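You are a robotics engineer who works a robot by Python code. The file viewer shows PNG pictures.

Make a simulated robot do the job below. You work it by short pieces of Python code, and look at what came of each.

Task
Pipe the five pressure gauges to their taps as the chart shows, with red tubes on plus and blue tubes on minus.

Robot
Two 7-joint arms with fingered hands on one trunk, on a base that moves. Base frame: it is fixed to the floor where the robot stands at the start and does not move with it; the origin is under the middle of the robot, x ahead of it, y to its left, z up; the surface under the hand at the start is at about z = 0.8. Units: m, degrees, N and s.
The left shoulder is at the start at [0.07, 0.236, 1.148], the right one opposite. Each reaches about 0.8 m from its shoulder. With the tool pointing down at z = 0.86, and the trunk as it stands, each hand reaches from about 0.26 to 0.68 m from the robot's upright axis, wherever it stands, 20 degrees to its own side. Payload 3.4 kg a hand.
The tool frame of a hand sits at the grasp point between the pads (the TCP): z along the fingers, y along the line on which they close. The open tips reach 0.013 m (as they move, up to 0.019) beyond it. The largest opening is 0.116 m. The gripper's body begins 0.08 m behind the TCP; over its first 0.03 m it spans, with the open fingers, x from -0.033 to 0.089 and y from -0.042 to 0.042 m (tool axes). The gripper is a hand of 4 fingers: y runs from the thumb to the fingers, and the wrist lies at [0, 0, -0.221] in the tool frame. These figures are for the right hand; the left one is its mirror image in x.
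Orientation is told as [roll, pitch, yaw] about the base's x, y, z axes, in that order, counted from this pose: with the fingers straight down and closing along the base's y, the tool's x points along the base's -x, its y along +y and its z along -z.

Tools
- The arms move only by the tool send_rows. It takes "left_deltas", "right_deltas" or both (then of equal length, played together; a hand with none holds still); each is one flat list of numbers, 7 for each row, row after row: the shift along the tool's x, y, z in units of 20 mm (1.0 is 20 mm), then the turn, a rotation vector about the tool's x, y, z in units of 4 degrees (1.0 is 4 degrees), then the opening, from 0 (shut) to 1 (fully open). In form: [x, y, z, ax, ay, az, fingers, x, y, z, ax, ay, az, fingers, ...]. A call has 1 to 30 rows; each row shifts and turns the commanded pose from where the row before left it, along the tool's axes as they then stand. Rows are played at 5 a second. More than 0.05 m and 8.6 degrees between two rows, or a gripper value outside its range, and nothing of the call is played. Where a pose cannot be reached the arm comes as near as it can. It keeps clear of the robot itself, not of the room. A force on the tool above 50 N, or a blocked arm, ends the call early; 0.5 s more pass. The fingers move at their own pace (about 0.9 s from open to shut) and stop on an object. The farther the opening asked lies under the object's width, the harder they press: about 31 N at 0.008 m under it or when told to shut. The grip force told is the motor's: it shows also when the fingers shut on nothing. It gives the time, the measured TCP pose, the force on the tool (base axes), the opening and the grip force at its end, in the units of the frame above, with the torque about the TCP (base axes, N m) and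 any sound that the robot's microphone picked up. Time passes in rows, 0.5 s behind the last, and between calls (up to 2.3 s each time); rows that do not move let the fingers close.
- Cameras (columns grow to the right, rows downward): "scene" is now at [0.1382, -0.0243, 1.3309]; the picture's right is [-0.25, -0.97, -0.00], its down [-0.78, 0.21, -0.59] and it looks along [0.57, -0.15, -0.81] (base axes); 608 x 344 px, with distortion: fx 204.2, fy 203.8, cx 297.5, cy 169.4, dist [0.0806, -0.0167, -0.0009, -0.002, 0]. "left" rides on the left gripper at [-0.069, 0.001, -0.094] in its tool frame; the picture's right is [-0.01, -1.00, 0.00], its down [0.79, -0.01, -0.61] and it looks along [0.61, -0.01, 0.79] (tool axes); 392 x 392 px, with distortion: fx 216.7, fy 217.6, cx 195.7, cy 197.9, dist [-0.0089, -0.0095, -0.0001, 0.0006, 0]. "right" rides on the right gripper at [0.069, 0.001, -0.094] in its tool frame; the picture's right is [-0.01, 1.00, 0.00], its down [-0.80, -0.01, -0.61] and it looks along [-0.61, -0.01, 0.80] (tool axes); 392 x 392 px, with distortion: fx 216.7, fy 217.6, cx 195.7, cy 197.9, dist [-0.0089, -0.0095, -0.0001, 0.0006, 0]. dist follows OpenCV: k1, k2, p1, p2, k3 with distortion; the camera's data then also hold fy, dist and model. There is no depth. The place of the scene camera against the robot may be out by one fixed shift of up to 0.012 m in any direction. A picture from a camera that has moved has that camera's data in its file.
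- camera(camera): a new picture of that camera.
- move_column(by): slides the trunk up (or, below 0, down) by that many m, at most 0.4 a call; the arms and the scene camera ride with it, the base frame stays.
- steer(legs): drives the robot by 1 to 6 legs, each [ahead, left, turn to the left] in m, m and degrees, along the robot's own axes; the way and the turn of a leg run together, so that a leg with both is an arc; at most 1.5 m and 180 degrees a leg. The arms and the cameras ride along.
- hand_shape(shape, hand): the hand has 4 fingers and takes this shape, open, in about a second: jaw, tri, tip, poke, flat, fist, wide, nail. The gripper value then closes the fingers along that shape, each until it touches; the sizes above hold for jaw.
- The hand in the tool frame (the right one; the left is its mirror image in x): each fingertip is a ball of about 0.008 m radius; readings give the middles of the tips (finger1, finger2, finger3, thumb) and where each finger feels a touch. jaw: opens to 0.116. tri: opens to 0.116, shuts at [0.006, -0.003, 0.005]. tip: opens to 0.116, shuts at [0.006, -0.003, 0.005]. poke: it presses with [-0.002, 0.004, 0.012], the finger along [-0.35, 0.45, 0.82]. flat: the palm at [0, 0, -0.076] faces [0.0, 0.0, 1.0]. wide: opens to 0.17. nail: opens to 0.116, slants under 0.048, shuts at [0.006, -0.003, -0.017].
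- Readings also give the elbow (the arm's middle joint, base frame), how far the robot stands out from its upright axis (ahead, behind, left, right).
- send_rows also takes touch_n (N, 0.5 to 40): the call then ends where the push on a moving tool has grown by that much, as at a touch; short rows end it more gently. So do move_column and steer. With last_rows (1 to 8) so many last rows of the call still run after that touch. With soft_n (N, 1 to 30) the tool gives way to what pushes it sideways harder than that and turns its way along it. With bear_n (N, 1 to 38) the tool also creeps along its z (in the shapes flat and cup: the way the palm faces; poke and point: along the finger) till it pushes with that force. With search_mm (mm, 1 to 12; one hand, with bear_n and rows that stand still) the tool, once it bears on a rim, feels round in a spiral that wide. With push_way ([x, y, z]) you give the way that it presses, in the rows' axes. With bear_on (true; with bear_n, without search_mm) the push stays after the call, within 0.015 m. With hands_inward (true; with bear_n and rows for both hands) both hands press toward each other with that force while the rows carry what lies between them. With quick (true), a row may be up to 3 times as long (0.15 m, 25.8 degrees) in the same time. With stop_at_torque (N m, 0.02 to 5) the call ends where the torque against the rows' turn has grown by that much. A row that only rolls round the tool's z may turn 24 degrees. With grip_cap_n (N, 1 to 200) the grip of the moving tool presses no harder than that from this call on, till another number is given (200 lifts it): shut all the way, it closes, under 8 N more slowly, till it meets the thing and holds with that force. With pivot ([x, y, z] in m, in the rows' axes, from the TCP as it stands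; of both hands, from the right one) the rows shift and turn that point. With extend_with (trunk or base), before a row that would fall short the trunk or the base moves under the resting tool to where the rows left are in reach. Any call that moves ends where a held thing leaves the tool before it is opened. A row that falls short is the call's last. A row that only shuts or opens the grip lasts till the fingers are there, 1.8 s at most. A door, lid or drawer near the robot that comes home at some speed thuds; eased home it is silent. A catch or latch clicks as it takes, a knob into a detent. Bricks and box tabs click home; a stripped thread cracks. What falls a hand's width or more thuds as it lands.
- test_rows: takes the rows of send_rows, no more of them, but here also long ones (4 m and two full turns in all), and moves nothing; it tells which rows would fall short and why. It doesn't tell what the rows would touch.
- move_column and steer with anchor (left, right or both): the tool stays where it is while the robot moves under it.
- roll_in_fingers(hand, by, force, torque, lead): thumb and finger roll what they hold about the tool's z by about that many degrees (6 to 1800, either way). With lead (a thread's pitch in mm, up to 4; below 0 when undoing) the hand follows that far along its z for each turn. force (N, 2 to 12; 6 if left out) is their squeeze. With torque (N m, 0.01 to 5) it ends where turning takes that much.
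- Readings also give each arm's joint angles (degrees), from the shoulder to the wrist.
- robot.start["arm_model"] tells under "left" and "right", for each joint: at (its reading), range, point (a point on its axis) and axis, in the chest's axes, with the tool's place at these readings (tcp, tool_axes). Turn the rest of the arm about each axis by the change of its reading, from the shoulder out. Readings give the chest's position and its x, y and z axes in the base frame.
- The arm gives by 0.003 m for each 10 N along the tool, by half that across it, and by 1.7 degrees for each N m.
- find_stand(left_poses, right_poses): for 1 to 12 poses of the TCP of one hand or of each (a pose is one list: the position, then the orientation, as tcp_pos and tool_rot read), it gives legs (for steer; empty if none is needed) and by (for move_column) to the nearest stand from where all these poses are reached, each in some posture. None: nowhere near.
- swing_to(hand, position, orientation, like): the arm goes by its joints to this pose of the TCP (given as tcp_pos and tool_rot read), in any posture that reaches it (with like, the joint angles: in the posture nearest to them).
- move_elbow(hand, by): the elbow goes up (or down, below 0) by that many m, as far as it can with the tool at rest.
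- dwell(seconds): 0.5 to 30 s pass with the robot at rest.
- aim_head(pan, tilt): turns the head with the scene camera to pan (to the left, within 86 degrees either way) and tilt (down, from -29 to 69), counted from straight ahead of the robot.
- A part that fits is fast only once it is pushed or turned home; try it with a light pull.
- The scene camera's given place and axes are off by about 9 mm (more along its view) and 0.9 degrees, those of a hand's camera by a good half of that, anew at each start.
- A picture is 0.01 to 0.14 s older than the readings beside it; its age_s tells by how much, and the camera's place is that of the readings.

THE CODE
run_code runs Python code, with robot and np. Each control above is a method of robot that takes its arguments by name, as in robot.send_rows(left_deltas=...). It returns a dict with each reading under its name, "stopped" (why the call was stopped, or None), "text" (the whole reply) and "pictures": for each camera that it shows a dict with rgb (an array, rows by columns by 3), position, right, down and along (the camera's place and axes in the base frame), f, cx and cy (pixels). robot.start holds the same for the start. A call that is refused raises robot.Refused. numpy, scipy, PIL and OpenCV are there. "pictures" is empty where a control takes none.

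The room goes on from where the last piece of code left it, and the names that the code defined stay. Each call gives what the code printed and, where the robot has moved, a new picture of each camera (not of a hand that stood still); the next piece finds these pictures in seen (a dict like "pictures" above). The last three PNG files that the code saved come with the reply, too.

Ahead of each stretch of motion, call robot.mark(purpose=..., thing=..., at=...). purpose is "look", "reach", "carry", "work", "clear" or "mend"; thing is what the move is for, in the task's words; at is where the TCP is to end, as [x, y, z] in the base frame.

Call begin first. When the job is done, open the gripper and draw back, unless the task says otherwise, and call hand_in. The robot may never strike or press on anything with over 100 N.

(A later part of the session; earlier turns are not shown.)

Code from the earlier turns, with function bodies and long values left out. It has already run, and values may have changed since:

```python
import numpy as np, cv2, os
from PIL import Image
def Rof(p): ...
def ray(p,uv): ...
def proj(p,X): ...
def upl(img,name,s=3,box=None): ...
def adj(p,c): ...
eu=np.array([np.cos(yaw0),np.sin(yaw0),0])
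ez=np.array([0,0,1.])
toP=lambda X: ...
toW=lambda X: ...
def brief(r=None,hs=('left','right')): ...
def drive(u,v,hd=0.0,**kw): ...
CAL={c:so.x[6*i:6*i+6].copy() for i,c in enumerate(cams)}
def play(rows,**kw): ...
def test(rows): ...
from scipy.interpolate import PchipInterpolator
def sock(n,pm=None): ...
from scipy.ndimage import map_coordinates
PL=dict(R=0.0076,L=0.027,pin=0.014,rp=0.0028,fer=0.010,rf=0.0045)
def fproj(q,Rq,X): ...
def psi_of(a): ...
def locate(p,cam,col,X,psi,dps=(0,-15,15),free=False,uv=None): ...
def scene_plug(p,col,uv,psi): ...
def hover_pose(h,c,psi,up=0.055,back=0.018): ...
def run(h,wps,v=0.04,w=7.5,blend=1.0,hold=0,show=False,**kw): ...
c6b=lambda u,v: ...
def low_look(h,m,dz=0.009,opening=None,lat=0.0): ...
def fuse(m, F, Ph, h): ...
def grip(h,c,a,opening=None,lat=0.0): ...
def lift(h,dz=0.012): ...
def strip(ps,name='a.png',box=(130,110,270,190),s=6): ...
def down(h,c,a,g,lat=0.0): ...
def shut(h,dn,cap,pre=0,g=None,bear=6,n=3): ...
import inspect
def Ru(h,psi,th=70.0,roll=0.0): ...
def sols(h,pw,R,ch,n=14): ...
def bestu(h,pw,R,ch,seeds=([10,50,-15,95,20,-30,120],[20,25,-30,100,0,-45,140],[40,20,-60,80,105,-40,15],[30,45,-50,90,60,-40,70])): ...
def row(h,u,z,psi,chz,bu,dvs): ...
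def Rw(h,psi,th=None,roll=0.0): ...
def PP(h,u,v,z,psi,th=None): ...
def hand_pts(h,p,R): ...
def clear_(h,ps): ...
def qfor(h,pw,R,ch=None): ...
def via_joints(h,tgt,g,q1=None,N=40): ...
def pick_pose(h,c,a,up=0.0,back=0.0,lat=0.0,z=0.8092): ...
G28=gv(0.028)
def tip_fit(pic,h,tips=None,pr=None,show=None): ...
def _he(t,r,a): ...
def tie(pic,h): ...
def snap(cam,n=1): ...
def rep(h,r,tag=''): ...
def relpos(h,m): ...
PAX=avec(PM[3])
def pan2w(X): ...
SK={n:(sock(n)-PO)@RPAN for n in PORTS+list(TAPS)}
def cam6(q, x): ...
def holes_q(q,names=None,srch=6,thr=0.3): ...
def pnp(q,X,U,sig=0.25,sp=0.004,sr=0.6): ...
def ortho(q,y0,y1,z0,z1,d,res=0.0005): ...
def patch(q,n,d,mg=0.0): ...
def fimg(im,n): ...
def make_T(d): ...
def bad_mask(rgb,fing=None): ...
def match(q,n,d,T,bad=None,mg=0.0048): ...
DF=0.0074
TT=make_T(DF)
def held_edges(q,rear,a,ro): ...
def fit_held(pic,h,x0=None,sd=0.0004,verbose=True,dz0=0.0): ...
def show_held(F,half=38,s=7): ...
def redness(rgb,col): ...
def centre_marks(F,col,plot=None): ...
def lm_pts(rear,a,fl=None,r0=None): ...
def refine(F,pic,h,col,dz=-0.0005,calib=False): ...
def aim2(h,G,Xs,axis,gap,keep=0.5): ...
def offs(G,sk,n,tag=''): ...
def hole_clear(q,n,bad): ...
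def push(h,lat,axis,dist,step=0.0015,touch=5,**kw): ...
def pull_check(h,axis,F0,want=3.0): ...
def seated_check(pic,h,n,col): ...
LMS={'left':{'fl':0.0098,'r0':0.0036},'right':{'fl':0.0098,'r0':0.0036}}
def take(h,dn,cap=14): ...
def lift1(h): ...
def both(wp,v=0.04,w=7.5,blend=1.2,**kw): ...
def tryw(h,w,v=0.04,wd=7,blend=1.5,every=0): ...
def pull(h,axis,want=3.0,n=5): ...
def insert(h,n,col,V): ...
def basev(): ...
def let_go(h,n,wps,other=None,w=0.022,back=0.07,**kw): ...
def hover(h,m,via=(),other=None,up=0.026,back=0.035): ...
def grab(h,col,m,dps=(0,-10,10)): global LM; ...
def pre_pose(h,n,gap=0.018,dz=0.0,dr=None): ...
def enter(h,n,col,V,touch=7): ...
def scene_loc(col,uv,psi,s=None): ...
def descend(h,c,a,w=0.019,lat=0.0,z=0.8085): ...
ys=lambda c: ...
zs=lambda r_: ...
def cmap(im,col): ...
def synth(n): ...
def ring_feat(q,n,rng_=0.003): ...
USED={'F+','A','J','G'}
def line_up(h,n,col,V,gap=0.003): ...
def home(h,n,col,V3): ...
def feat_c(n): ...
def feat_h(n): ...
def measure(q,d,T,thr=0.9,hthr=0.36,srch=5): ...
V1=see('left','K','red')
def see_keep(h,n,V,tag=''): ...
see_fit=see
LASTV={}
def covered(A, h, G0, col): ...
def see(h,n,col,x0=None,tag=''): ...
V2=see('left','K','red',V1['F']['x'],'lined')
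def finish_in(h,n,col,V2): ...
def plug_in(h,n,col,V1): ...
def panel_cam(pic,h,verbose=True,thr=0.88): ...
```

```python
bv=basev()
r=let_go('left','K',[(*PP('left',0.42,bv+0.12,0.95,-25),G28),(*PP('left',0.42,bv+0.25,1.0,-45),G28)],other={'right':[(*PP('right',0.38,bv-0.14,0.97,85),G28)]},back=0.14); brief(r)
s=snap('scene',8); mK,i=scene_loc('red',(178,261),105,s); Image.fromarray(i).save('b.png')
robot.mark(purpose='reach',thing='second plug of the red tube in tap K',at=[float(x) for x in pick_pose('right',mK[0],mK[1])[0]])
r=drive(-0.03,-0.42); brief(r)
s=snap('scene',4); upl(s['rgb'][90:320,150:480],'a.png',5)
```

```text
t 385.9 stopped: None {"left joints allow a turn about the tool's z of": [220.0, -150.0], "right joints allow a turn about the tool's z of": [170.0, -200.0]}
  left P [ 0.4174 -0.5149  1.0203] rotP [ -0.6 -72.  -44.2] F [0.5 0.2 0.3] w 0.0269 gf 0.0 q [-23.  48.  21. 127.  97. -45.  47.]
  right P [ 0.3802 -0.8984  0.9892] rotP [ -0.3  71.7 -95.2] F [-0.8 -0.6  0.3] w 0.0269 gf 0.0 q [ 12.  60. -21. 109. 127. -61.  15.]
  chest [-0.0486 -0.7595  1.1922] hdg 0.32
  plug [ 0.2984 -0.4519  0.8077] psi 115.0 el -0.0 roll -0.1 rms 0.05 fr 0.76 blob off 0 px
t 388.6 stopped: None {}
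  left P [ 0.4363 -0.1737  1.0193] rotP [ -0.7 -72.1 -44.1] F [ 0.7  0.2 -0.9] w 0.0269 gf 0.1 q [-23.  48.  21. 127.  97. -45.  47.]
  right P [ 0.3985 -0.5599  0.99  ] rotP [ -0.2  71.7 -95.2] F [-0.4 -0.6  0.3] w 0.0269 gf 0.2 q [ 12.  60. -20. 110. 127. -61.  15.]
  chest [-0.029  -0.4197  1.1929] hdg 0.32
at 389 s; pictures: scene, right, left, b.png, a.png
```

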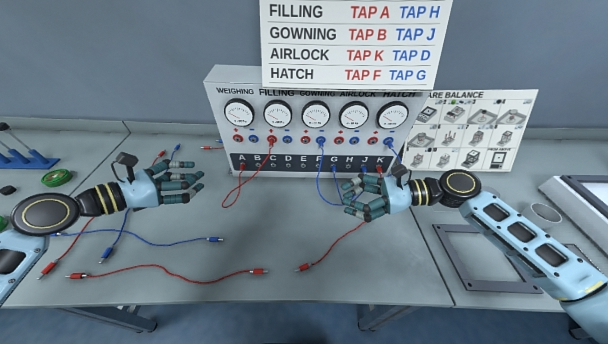

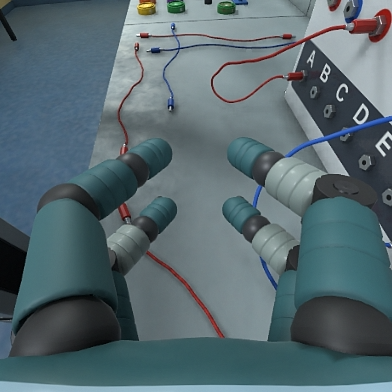

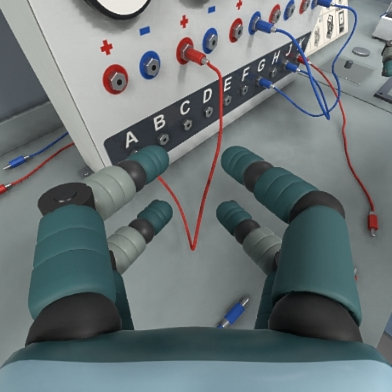

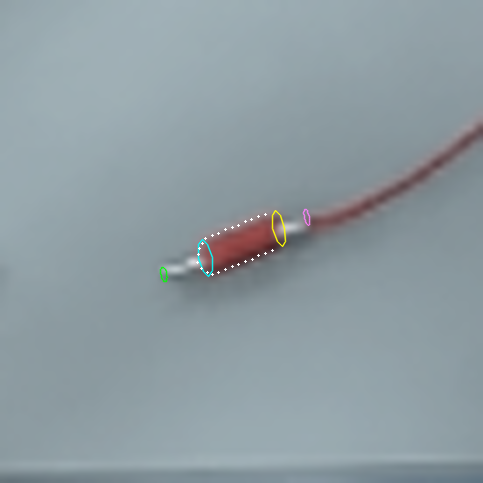

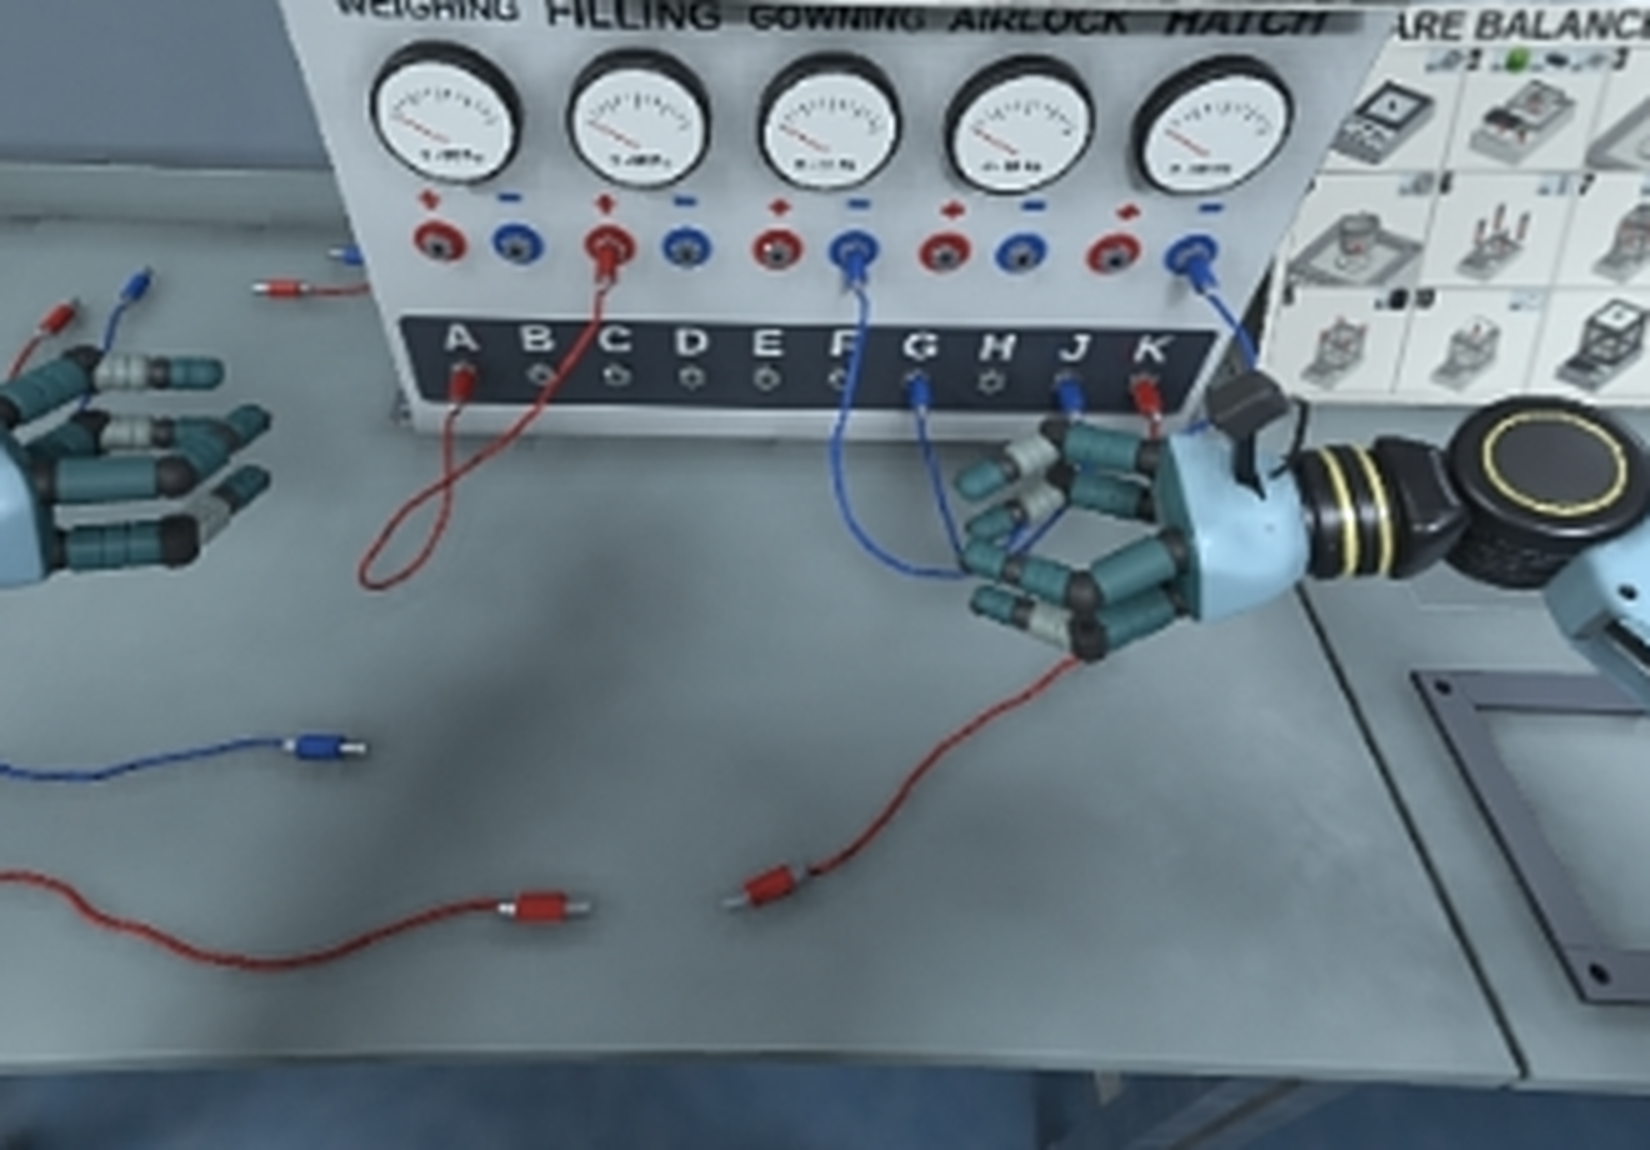

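```python
def sloc(col,uv,psi,s=None):
    m,i=scene_loc(col,uv,psi,s); return (m[0]+toW([-0.002,-0.006,0]),)+tuple(m[1:])
mK=sloc('red',(303.5,267),115)
r=hover('right',mK,via=[pick_pose('right',mK[0],mK[1],0.08,0.08)]); brief(r,['right'])
G,m1,dn=grab('right','red',mK)
```

```text
plug [ 0.2977 -0.4493  0.8077] psi 111.6 el 0.0 roll 0.3 rms 0.06 fr 0.80 blob off 0 px
t 391.7 stopped: None {"right joints allow a turn about the tool's z of": [190.0, -170.0]}
  right P [ 0.3095 -0.4917  0.8551] rotP [ -0.1  72.1 -68.7] F [-0.  -0.6  1. ] w 0.0269 gf 0.1 q [ 15.  41. -38.  93. 115. -79.  -5.]
  chest [-0.0289 -0.4201  1.1929] hdg 0.32
  plug [ 0.2941 -0.4562  0.8077] psi 112.6 el 0.0 roll -13.2 rms 0.09 fr 0.83 blob off 3 px
  down: pinch [ 0.2983 -0.4595  0.808 ] F [-0.2  0.1 -0.2] None None 4 rows
  plug [ 0.2967 -0.4555  0.8077] psi 113.0 el -0.1 roll -0.8 rms 0.24 fr 0.83 blob off 5 px
  pinch from rear: along 0.0083 lat 0.0000 up 0.0003  yaw off 0.2
  shut pinch [ 0.2968 -0.4597  0.807 ] F [-1.1  0.7  1.2] gf 13.9 w 0.0005 tips [[0.0181, 0.006, 0.0039], [-0.018, 0.0087, 0.0038], [-0.0196, -0.0135, 0.005], [0.0192, -0.0044, 0.0038]] touch [None, [-0.0198, 0.0046, 0.0065], [-0.0192, -0.0103, 0.0061], None] None None
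  lift pinch [ 0.297  -0.4595  0.8194] F [-0.3 -0.4 -0.5] gf 22.0 w 0.0005 tips [[0.0181, 0.006, 0.0039], [-0.018, 0.0087, 0.0038], [-0.0186, -0.0138, 0.0055], [0.0198, -0.0037, 0.0032]] touch [None, [-0.019, 0.0039, 0.0041], [-0.0183, -0.0093, 0.0055], None] None None
  held: dr 0.0096 lat 0.0013 dz -0.0000 yaw 7.4 el -0.2 roll -1.8 tipT [-0.0099 -0.0051  0.0324] res [-0.04, 0.06, -0.07, -0.04, 0.12, -0.03, -0.03, 0.29]
  refined: dr 0.0093 el 4.0 tipT [-0.0082 -0.0051  0.0321] res [-0.03  0.17 -0.03]
at 396 s; pictures: scene, right, a.png, b.png
```

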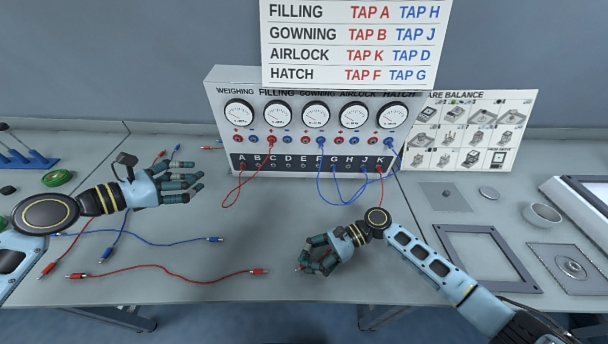

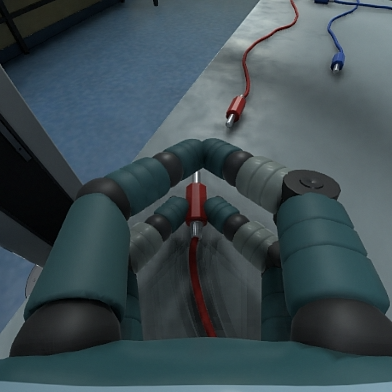

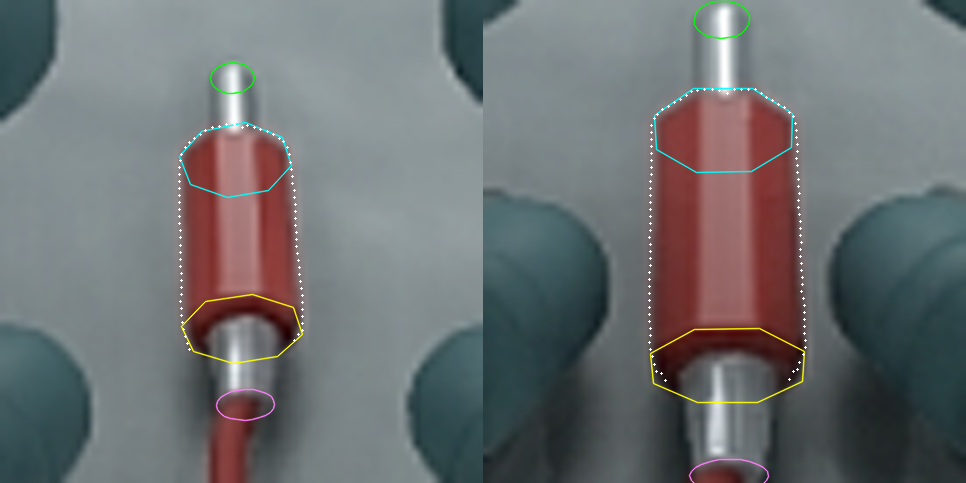

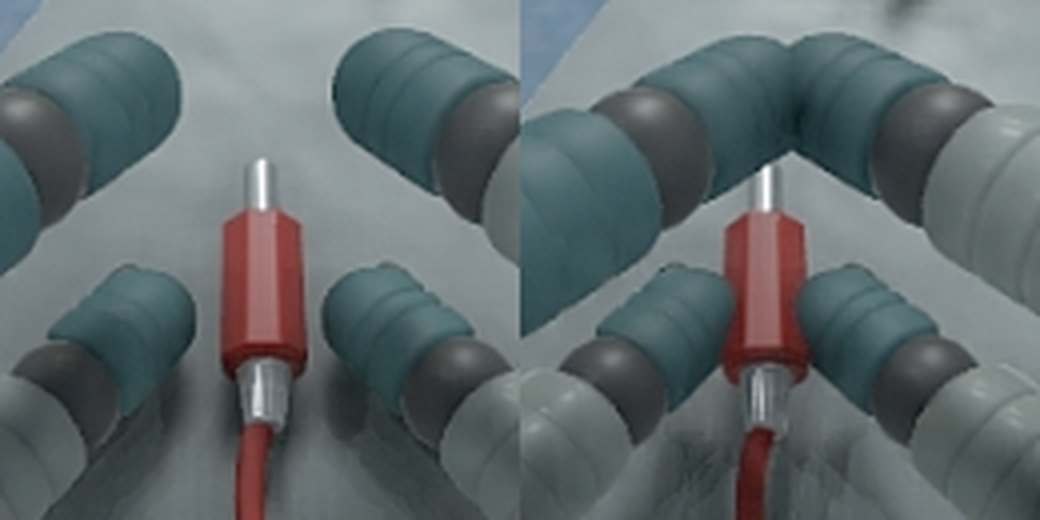

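```python
src=inspect.getsource(fit_held).replace("np.arange(-0.0018,0.0019,0.0006) for ya in(-6,-3,0,3,6)","np.arange(-0.0042,0.0043,0.0006) for ya in(-4,-2,0,2,4)").replace("y[1]/0.002","y[1]/0.005")
exec(src); FIT_SRC=src
P4=snap('right',2); LM=LMS['right']; G=refine(fit_held(P4,'right'),P4,'right','red')
robot.mark(purpose='carry',thing='red tube from tap K to AIRLOCK plus',at=[float(x) for x in pre_pose('right','A+',-0.014)[0]])
tp,Rn=pre_pose('right','A+',0.018,-0.002,G['dr']); tp=tp-Rn[:,1]*G['tipT'][1]
w=[(*PP('right',0.36,-0.51,0.92,72),0),(*PP('right',0.48,-0.565,1.0,18),0),(tp,Rn,0)]
rows=tryw('right',w); assert 'every row' in test(rows)['text']
r=play(rows); rep('right',r); brief(r,['right'])
V1=see('right','A+','red'); Image.fromarray(show_held(V1['G'])).save('b.png')
```

```text
held: dr 0.0093 lat 0.0027 dz -0.0000 yaw -0.2 el -2.8 roll -2.7 tipT [-0.0111 -0.0025  0.0334] res [-0.03, -0.05, -0.02, -0.06, -0.01, 0.02, 0.09, None]
  refined: dr 0.0092 el 1.5 tipT [-0.0093 -0.0025  0.0329] res [-0.01 -0.07  0.04]
18 rows; end q [ 10.   3. -17. 116. -17. -56. 111.] max e 0.000 | every row is in reach
   pinch [ 0.5766 -0.5704  0.9884] F [0.2 0.6 0. ] gf 21.9 w 0.0005 tips [[0.0181, 0.006, 0.0039], [-0.018, 0.0087, 0.0038], [-0.0186, -0.0138, 0.0055], [0.0198, -0.0037, 0.0032]] touch [None, [-0.0189, 0.0035, 0.0035], [-0.0197, -0.0092, 0.0054], None] None None
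t 400.4 stopped: None {'right_touch': [None, [-0.0189, 0.0035, 0.0035], [-0.0197, -0.0092, 0.0054], None], "right joints allow a turn about the tool's z of": [40.0, -360.0]}
  right P [ 0.5783 -0.5705  1.0079] rotP [ -0.6  71.7 179.2] F [0.2 0.6 0. ] w 0.0005 gf 21.9 q [ 12.   8. -20. 116. -16. -58. 116.]
  chest [-0.0289 -0.418   1.1926] hdg 0.32
  refined: dr 0.0095 el 3.1 tipT [-0.0087 -0.0016  0.0323] res [-0.02  0.12 -0.02]
  panel fit [ 0.1 -0.8 -0.8] [0.03 0.21 0.07] tG+ rG+ tG- rG- tA+ rA+ tA- rA- tH+ rH+ tD hG+ hA- hH+ hD | off: {}
   tip from mouth: depth -18.7 left -2.5 up -1.4 mm; yaw -3.0 el 3.1
at 401 s; pictures: scene, right, b.png
```

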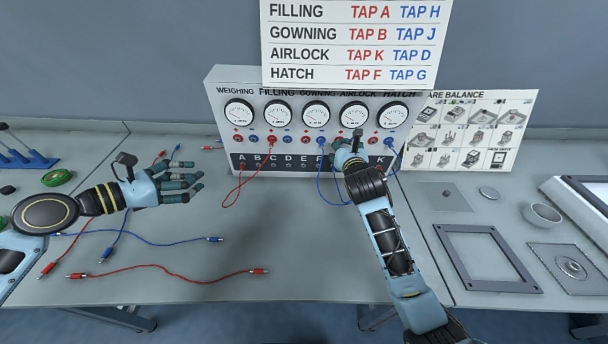

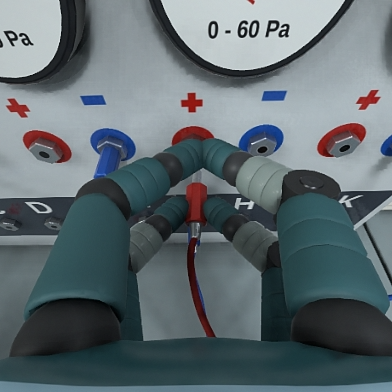

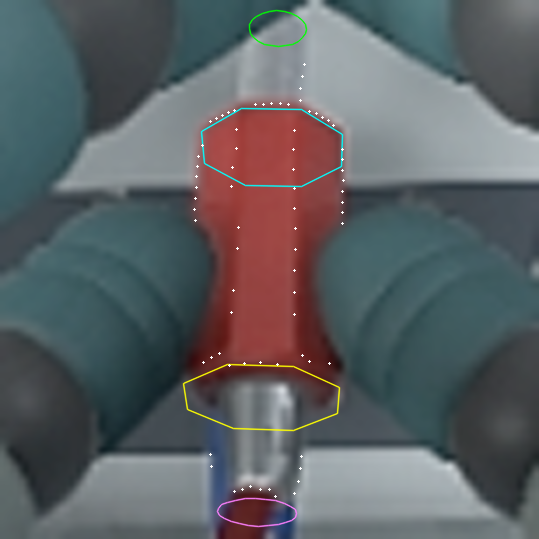

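```python
src=FIT_SRC.replace("y[4]/0.2,y[5]/0.2]","y[4]/0.2,y[5]/0.2,y[3]/0.025]").replace("loss='soft_l1'","loss='cauchy'").replace("W=np.array([1.5,1,0.8,0.4,1,0.7,0.5,0.7])","W=np.array([1.5,1.3,0.6,0.6,0.8,0.45,0.6,0.7])")
exec(src); FIT_SRC=src
V1=see('right','A+','red'); Image.fromarray(show_held(V1['G'])).save('b.png')
if abs(V1['F']['x'][3])<np.radians(2): ok,Vs=plug_in('right','A+','red',V1)
```

```text
refined: dr 0.0095 el 3.1 tipT [-0.0086 -0.0017  0.0323] res [-0.02  0.14 -0.02]
  panel fit [ 0.2 -0.7 -0.8] [0.03 0.21 0.06] tG+ rG+ tG- rG- tA+ rA+ tA- rA- tH+ rH+ tD hG+ hA- hH+ hD | off: {'hA-': [-0.1, 0.4]}
   tip from mouth: depth -18.6 left -2.4 up -1.4 mm; yaw -2.7 el 3.1
at 401 s; pictures: b.png
```

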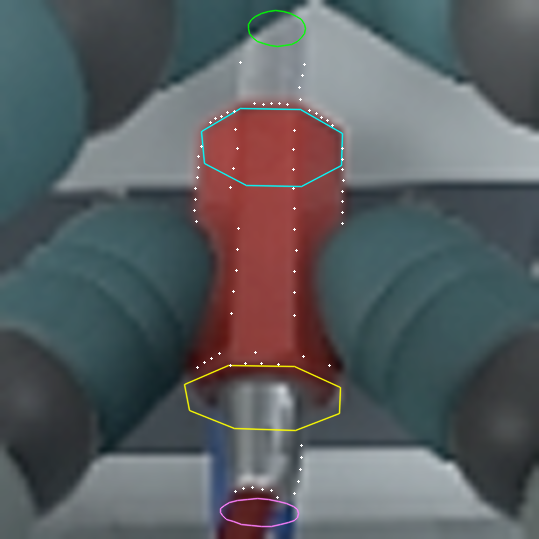

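```python
ok,Vs=plug_in('right','A+','red',V1)
```

```text
refined: dr 0.0095 el 3.0 tipT [-0.0087 -0.0018  0.0323] res [-0.02  0.11 -0.02]
  panel fit [ 2.4 -2.2 -1. ] [0.07 0.14 0.14] tG+ rG+ tG- rG- tA+ tA- rA- tH+ rH+ tD hG+ hH+ | off: {}
  lined tip from mouth: depth -3.6 left -0.4 up 1.7 mm; yaw 0.4 el 3.0
  push: moved [10.   0.5 -4. ] F [-4.6 -0.1 -0.1] gf 22.1 None None
  refined: dr 0.0097 el 4.3 tipT [-0.0081 -0.002   0.0319] res [-0.04  0.28 -0.07]
  panel fit [ 1.7 -2.1  0.3] [ 0.03  0.04 -0.  ] tG+ rG+ tG- rG- tA+ tA- rA- rH+ tD hG+ hH+ | off: {}
  entered tip from mouth: depth 5.6 left 0.0 up -0.1 mm; yaw 0.7 el 4.3
  push: moved [10.7 -1.6  4.3] F [-17.9   0.5  -2. ] gf 22.2 None snap
  refined: dr 0.0104 el 3.6 tipT [-0.0085 -0.0017  0.0312] res [-0.03  0.17 -0.03]
  panel fit [ 0.2 -0.4 -1.9] [0.05 0.02 0.02] rG+ tG- rG- tA- rH+ tD hG+ hH+ | off: {'rH+': [-0.4, 0.1]}
  pushed tip from mouth: depth 13.8 left -0.1 up 1.6 mm; yaw -0.0 el 3.6
  pull: moved [-2.3  0.5 -3.3] F [7.1 0.7 2.1] None None
  refined: dr 0.0093 el 3.5 tipT [-0.0085 -0.0021  0.0325] res [-0.   -0.55  0.23]
  panel fit [ 0.2 -0.7  0.4] [-0.01  0.07 -0.08] rG+ tG- rG- tA- rH+ tD hG+ hH+ | off: {}
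  pulled tip from mouth: depth 12.9 left 0.2 up 0.6 mm; yaw 0.9 el 3.5
  SEATED
at 409 s; pictures: scene, right, a.png
```

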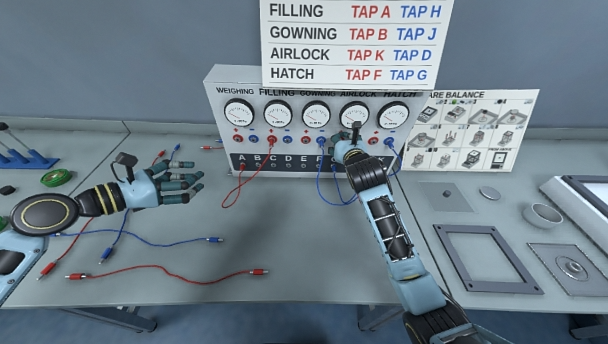

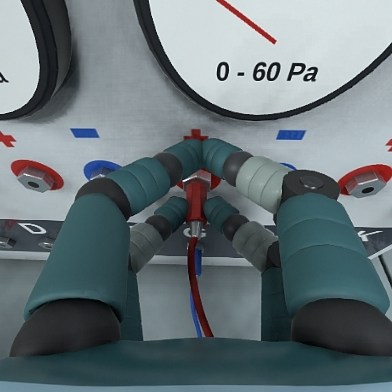

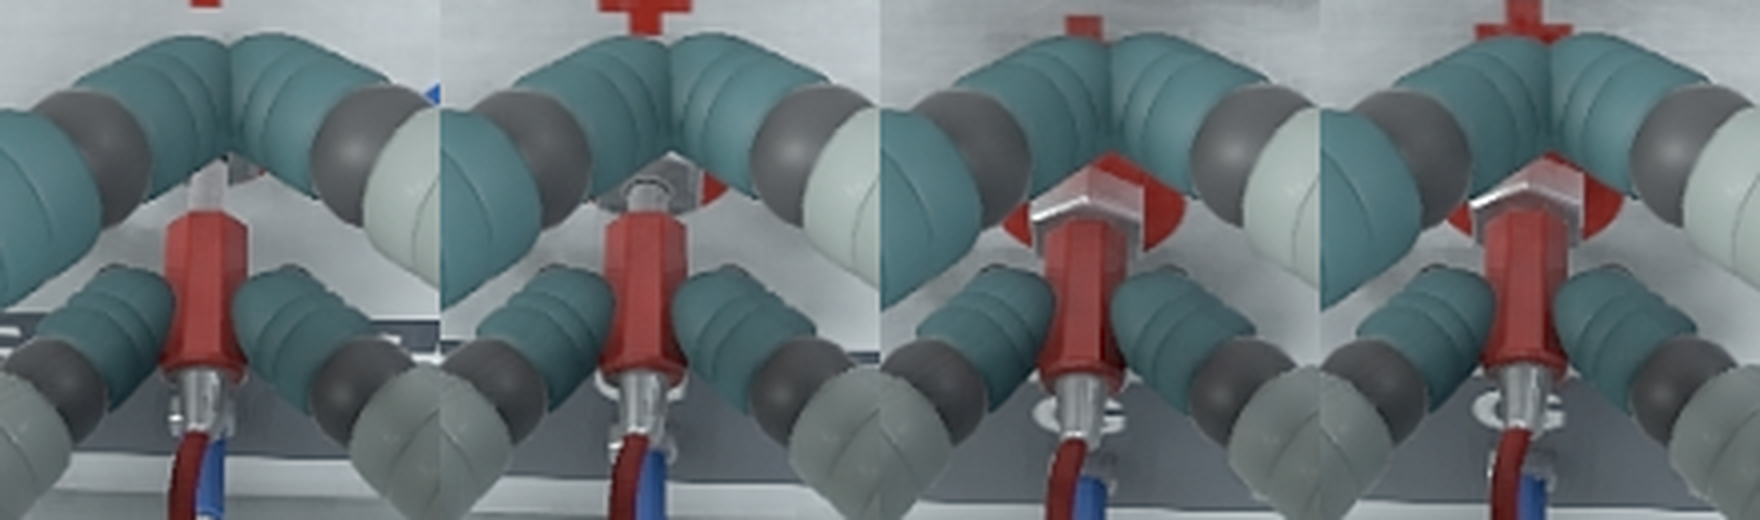

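```python
mB4=sloc('blue',(213.5,239),-90); bv=basev()
r=let_go('right','A+',[(*PP('right',0.43,bv-0.27,1.02,45),G28)],other={'left':[(*pick_pose('left',mB4[0],mB4[1],0.09,0.07),G28),(*pick_pose('left',mB4[0],mB4[1],0.026,0.035),G28)]},back=0.09); brief(r)
robot.mark(purpose='reach',thing='third blue tube, first plug',at=[float(x) for x in pick_pose('left',mB4[0],mB4[1])[0]])
G,m1,dn=grab('left','blue',mB4)
s=snap('scene',4); upl(s['rgb'][90:320,150:480],'c.png',5)
```

```text
plug [ 0.3741 -0.1848  0.8077] psi -91.5 el 0.0 roll 0.3 rms 0.09 fr 0.70 blob off 0 px
t 413.2 stopped: None {"left joints allow a turn about the tool's z of": [160.0, -190.0], "right joints allow a turn about the tool's z of": [140.0, -220.0]}
  left P [ 0.3715 -0.1526  0.8568] rotP [ -0.7 -71.9 -90.8] F [0.4 0.2 0. ] w 0.0269 gf 0.1 q [  5.  43.  -5.  75. 115. -95. -11.]
  right P [ 0.4261 -0.6878  1.0421] rotP [   0.2   71.8 -134.8] F [-0.8  0.3 -0.4] w 0.0264 gf 0.0 q [-32.  52.  32. 127. 106. -45.  44.]
  chest [-0.0298 -0.4201  1.1921] hdg 0.32
  plug [ 0.3727 -0.1861  0.8076] psi -92.5 el -0.1 roll -4.9 rms 0.07 fr 0.82 blob off 3 px
  down: pinch [ 0.3737 -0.1825  0.8078] F [-0.3  0.4  0.1] None None 4 rows
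  plug [ 0.3726 -0.1874  0.8075] psi -93.2 el -0.1 roll -0.8 rms 0.14 fr 0.80 blob off 4 px
  pinch from rear: along 0.0077 lat 0.0009 up 0.0003  yaw off -0.8
  shut pinch [ 0.3738 -0.1827  0.8074] F [-2.1 -0.7  4.6] gf 13.8 w 0.0017 tips [[-0.0191, 0.0066, 0.0037], [0.0195, 0.0098, 0.0039], [0.0191, -0.0129, 0.0052], [-0.0189, -0.0051, 0.0026]] touch [None, [0.0185, 0.0049, 0.0033], [0.0197, -0.0096, 0.0066], None] None None
  lift pinch [ 0.3745 -0.181   0.8195] F [ 0.5  0.7 -0.7] gf 22.2 w 0.0022 tips [[-0.0189, 0.0046, 0.0037], [0.0195, 0.0098, 0.0039], [0.0194, -0.0119, 0.0052], [-0.0193, -0.0035, 0.004]] touch [None, [0.0195, 0.0065, 0.0048], [0.0187, -0.0073, 0.005], None] None None
  held: dr 0.0085 lat -0.0007 dz -0.0000 yaw 1.8 el -1.2 roll 1.3 tipT [0.0101 0.0003 0.0338] res [-0.08, -0.0, -0.31, 0.08, 0.18, 0.07, -0.37, 0.43]
  refined: dr 0.0081 el -1.0 tipT [0.0103 0.0003 0.0343] res [ 0.01 -0.11  0.03]
at 418 s; pictures: scene, right, left, a.png, b.png, c.png
```

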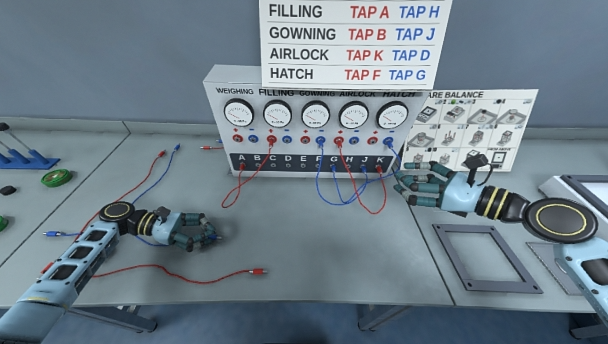

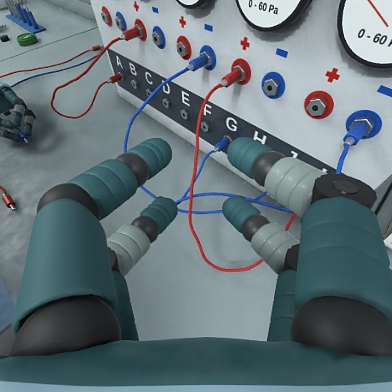

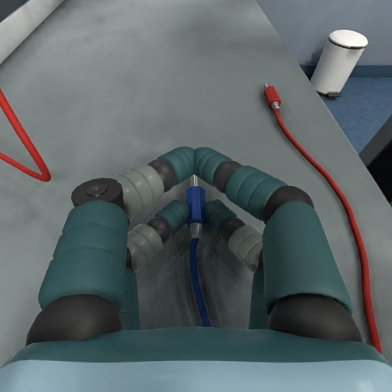

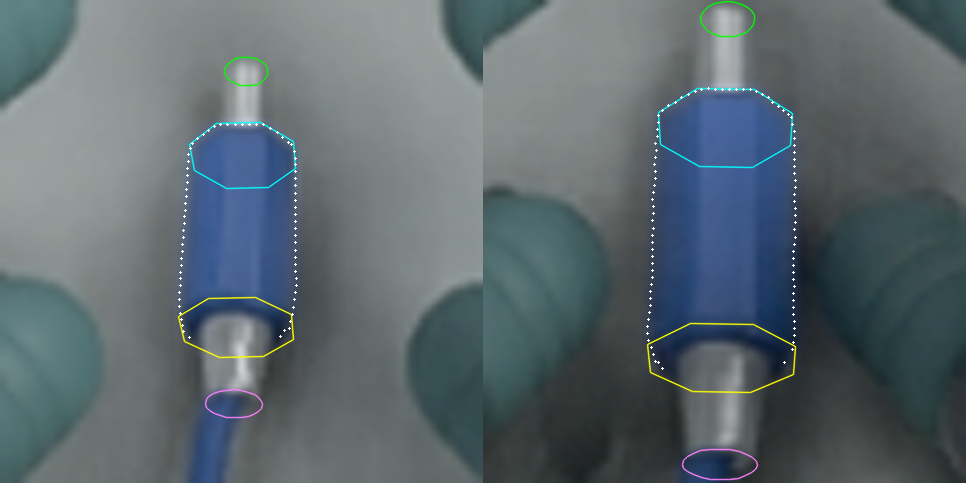

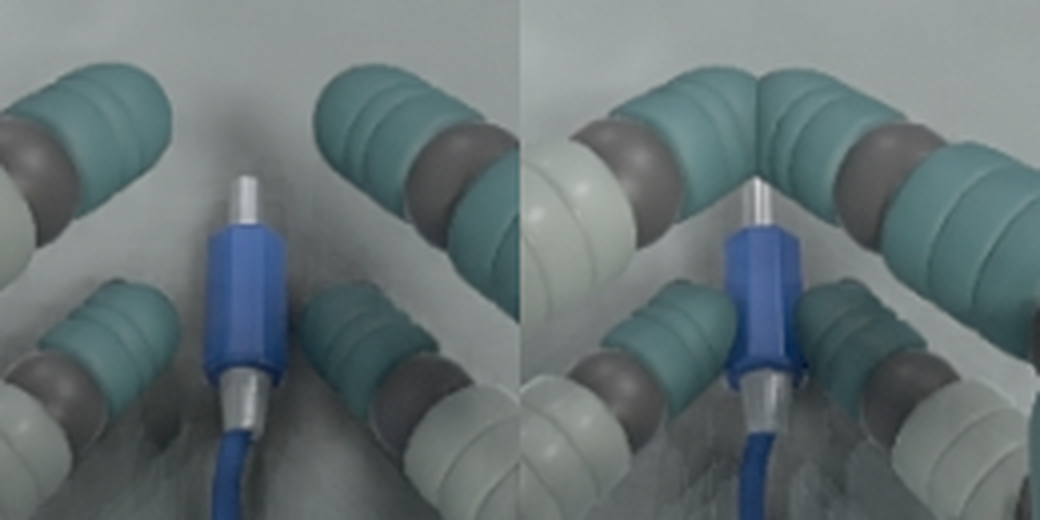

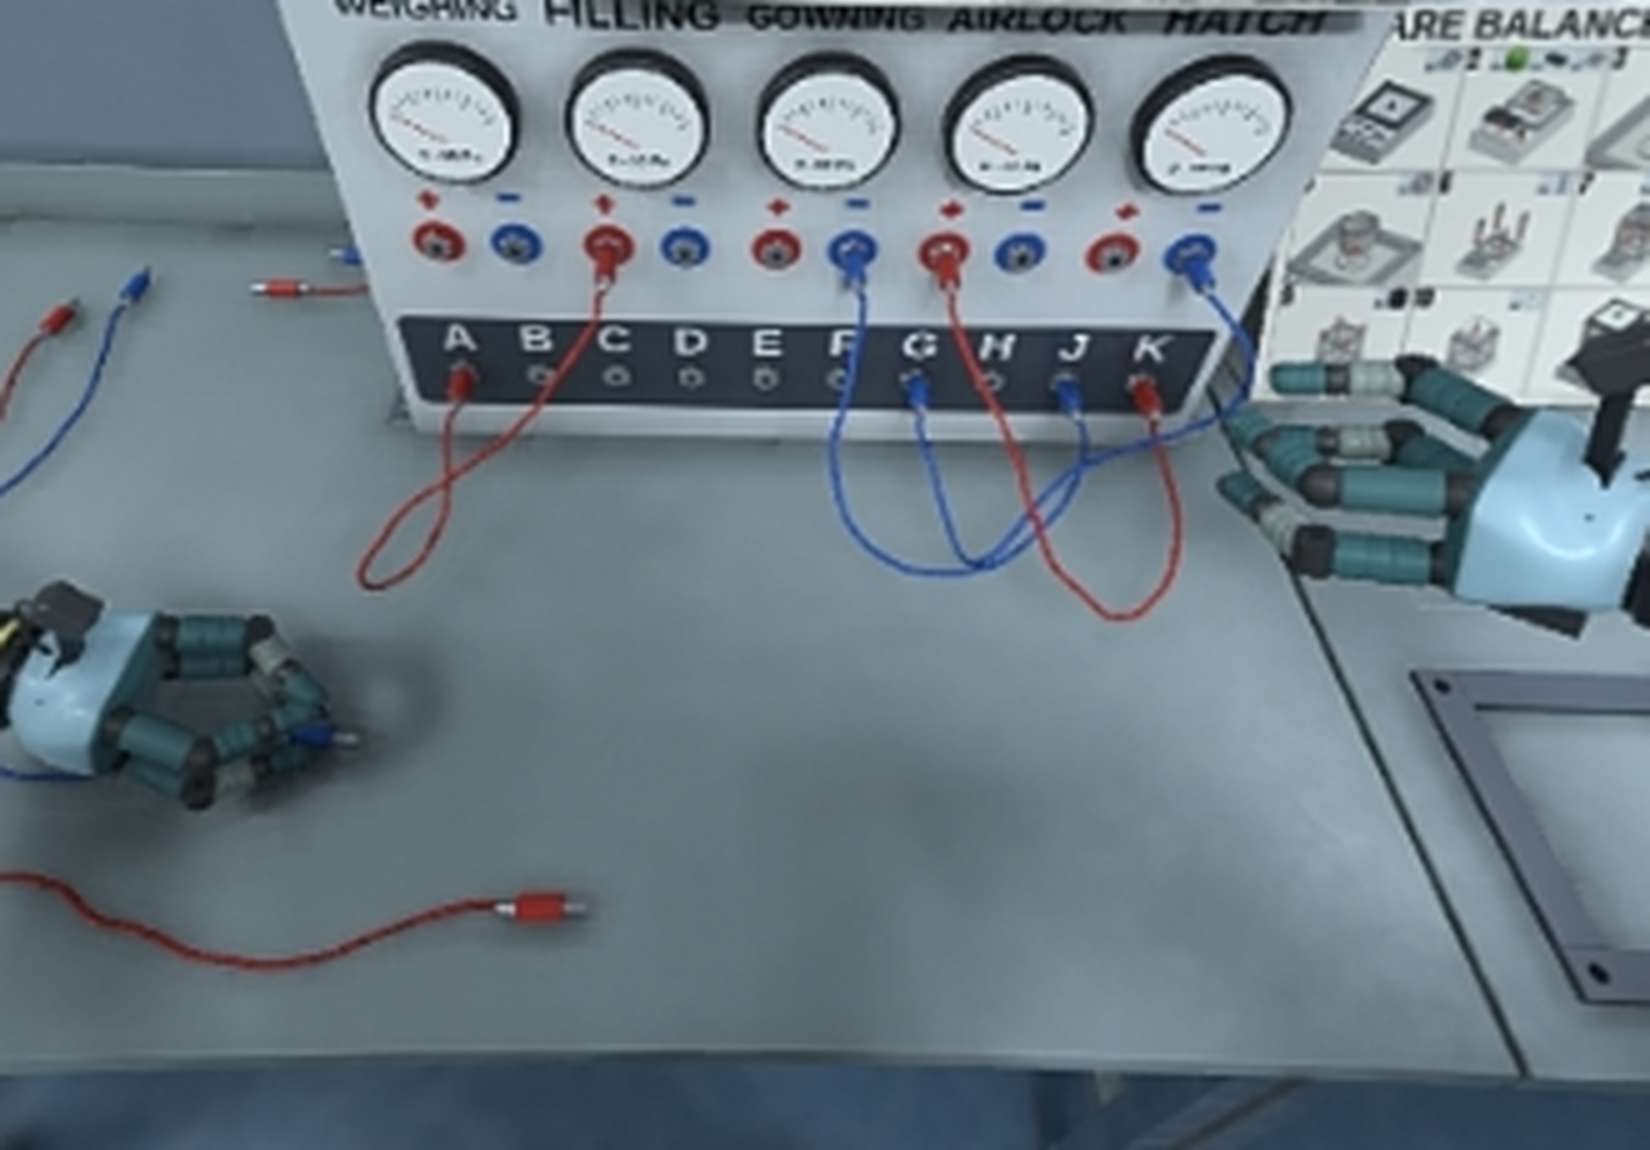

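```python
def strand(s,others,col,pts,n0,n1,N=40):
    qs=adj(s,CAL['scene']); pts=np.array(pts,float); L=np.r_[0,np.cumsum(np.linalg.norm(np.diff(pts,axis=0),axis=1))]; uv=PchipInterpolator(L,pts)(np.linspace(0,L[-1],N))
    e0=sock(n0)-PAX*0.036; e1=sock(n1)-PAX*0.036; sh=np.linspace(proj(qs,e0)[0]-uv[0],proj(qs,e1)[0]-uv[-1],N); uv=uv+sh
    ts=np.arange(0.42,0.85,0.002); X=np.array([(lambda o,d:o+np.outer(ts,d))(*ray(qs,u)) for u in uv]); C=np.zeros(X.shape[:2])
    for pic,h in others:
        q=adj(pic,CAL[h]); M=(redness(q['rgb'],col)>(22 if col=='red' else 26)).astype(np.uint8); D=cv2.distanceTransform(1-M,cv2.DIST_L2,3); U=fproj(q,Rof(q),X)
        C+=np.minimum(map_coordinates(D,[U[...,1],U[...,0]],order=1,cval=6),6)/6
    C+=1e3*((X[...,2]<0.802)|(X@eu>0.615)); A=C[0]+np.linalg.norm(X[0]-e0,axis=1)*1e3; B=[]
    for i in range(1,N):
        T=A[:,None]+(np.linalg.norm(X[i-1][:,None]-X[i][None],axis=2)/0.012)**2*0.5; B.append(T.argmin(0)); A=T.min(0)+C[i]
    k=int((A+np.linalg.norm(X[-1]-e1,axis=1)*1e3).argmin()); path=[k]
    for b in B[::-1]: k=b[k]; path.append(k)
    P_=np.array([toP(X[i,k]) for i,k in enumerate(path[::-1])]); print(n0,n1,'len %.3f'%np.linalg.norm(np.diff(P_,axis=0),axis=1).sum()); print('  ',P_[::3].round(3).tolist()); return P_
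Rr=snap('right',3); cv=lambda L:[((x+.5)/5-.5+150,(y+.5)/5-.5+90) for x,y in L]
SA=strand(s,[(Rr,'right')],'red',cv([(950,290),(965,345),(1000,410),(1025,480),(1055,570),(1090,605),(1120,618),(1160,590),(1178,530),(1170,470),(1155,420)]),'A+','K')
SG=strand(s,[(Rr,'right')],'blue',cv([(860,290),(860,350),(838,420),(835,490),(865,550),(930,575),(990,565),(1050,520),(1085,460),(1075,415)]),'G-','J')
SH=strand(s,[(Rr,'right')],'blue',cv([(1208,290),(1245,340),(1250,385),(1215,420),(1150,445),(1085,463),(1030,515),(980,565),(950,530),(930,470),(920,415)]),'H-','G')
```

```text
A+ K len 0.422
   [[0.587, -0.567, 0.991], [0.556, -0.571, 0.981], [0.535, -0.583, 0.967], [0.517, -0.596, 0.951], [0.499, -0.607, 0.931], [0.484, -0.618, 0.906], [0.47, -0.63, 0.879], [0.461, -0.649, 0.853], [0.453, -0.677, 0.837], [0.468, -0.708, 0.835], [0.495, -0.726, 0.842], [0.524, -0.732, 0.856], [0.552, -0.731, 0.87], [0.588, -0.73, 0.876]]
G- J len 0.432
   [[0.587, -0.507, 0.99], [0.549, -0.505, 0.986], [0.526, -0.5, 0.972], [0.503, -0.492, 0.958], [0.484, -0.492, 0.939], [0.467, -0.496, 0.917], [0.458, -0.514, 0.892], [0.458, -0.542, 0.872], [0.459, -0.571, 0.87], [0.474, -0.603, 0.86], [0.49, -0.629, 0.868], [0.512, -0.651, 0.875], [0.545, -0.671, 0.878], [0.588, -0.675, 0.876]]
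H- G len 0.405
   [[0.588, -0.727, 0.991], [0.556, -0.736, 0.99], [0.528, -0.735, 0.98], [0.511, -0.724, 0.965], [0.504, -0.702, 0.953], [0.505, -0.681, 0.939], [0.505, -0.657, 0.927], [0.496, -0.635, 0.915], [0.479, -0.615, 0.901], [0.471, -0.599, 0.87], [0.489, -0.584, 0.852], [0.523, -0.574, 0.854], [0.553, -0.568, 0.866], [0.588, -0.565, 0.875]]
at 418 s; pictures: none, as the robot has not moved
```

```python
robot.mark(purpose='carry',thing='blue tube to tap H',at=[float(x) for x in pre_pose('left','H',-0.014)[0]])
w=[(*PP('left',0.372,-0.12,0.95,-85),0),(*PP('left',0.365,-0.10,1.11,-65),0)]
rows=tryw('left',w); assert 'every row' in test(rows)['text']
r=play(rows); rep('left',r); s1=snap('scene',2)
r=drive(-0.04,-0.68); rep('left',r); brief(r)
s2=snap('scene',2); upl(np.vstack([s1['rgb'][90:330,:400],s2['rgb'][90:330,:400]]),'a.png',3)
```

```text
10 rows; end q [ -8.  48.  41. 114. 120. -89.  42.] max e 0.000 | every row is in reach
   pinch [ 0.3668 -0.1004  1.1114] F [-0.1  0.6 -0.9] gf 22.2 w 0.0024 tips [[-0.0189, 0.0046, 0.0037], [0.0195, 0.0098, 0.0039], [0.0194, -0.0119, 0.0052], [-0.0193, -0.0035, 0.004]] touch [None, [0.0194, 0.0061, 0.0043], [0.0185, -0.0069, 0.0048], None] None None
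   pinch [ 0.3562 -0.3659  1.1104] F [ 0.9  1.  -0.1] gf 21.9 w 0.0024 tips [[-0.0189, 0.0046, 0.0037], [0.0195, 0.0098, 0.0039], [0.0194, -0.0119, 0.0052], [-0.0193, -0.0035, 0.004]] touch [None, [0.019, 0.0055, 0.0044], [0.0193, -0.0075, 0.0055], None] None None
t 431.3 stopped: None {'left_touch': [None, [0.019, 0.0055, 0.0044], [0.0193, -0.0075, 0.0055], None]}
  left P [ 0.357  -0.3673  1.1299] rotP [ -1.4 -72.1 -64. ] F [ 0.9  1.  -0.1] w 0.0024 gf 21.9 q [-18.  54.  44. 114. 127. -82.  37.]
  right P [ 0.4154 -0.9534  1.0411] rotP [  -0.1   71.8 -135.3] F [-0.1  1.1 -0.5] w 0.0264 gf 0.1 q [-31.  52.  32. 127. 106. -45.  44.]
  chest [-0.0398 -0.6852  1.1924] hdg 0.14
at 432 s; pictures: scene, right, left, a.png
```

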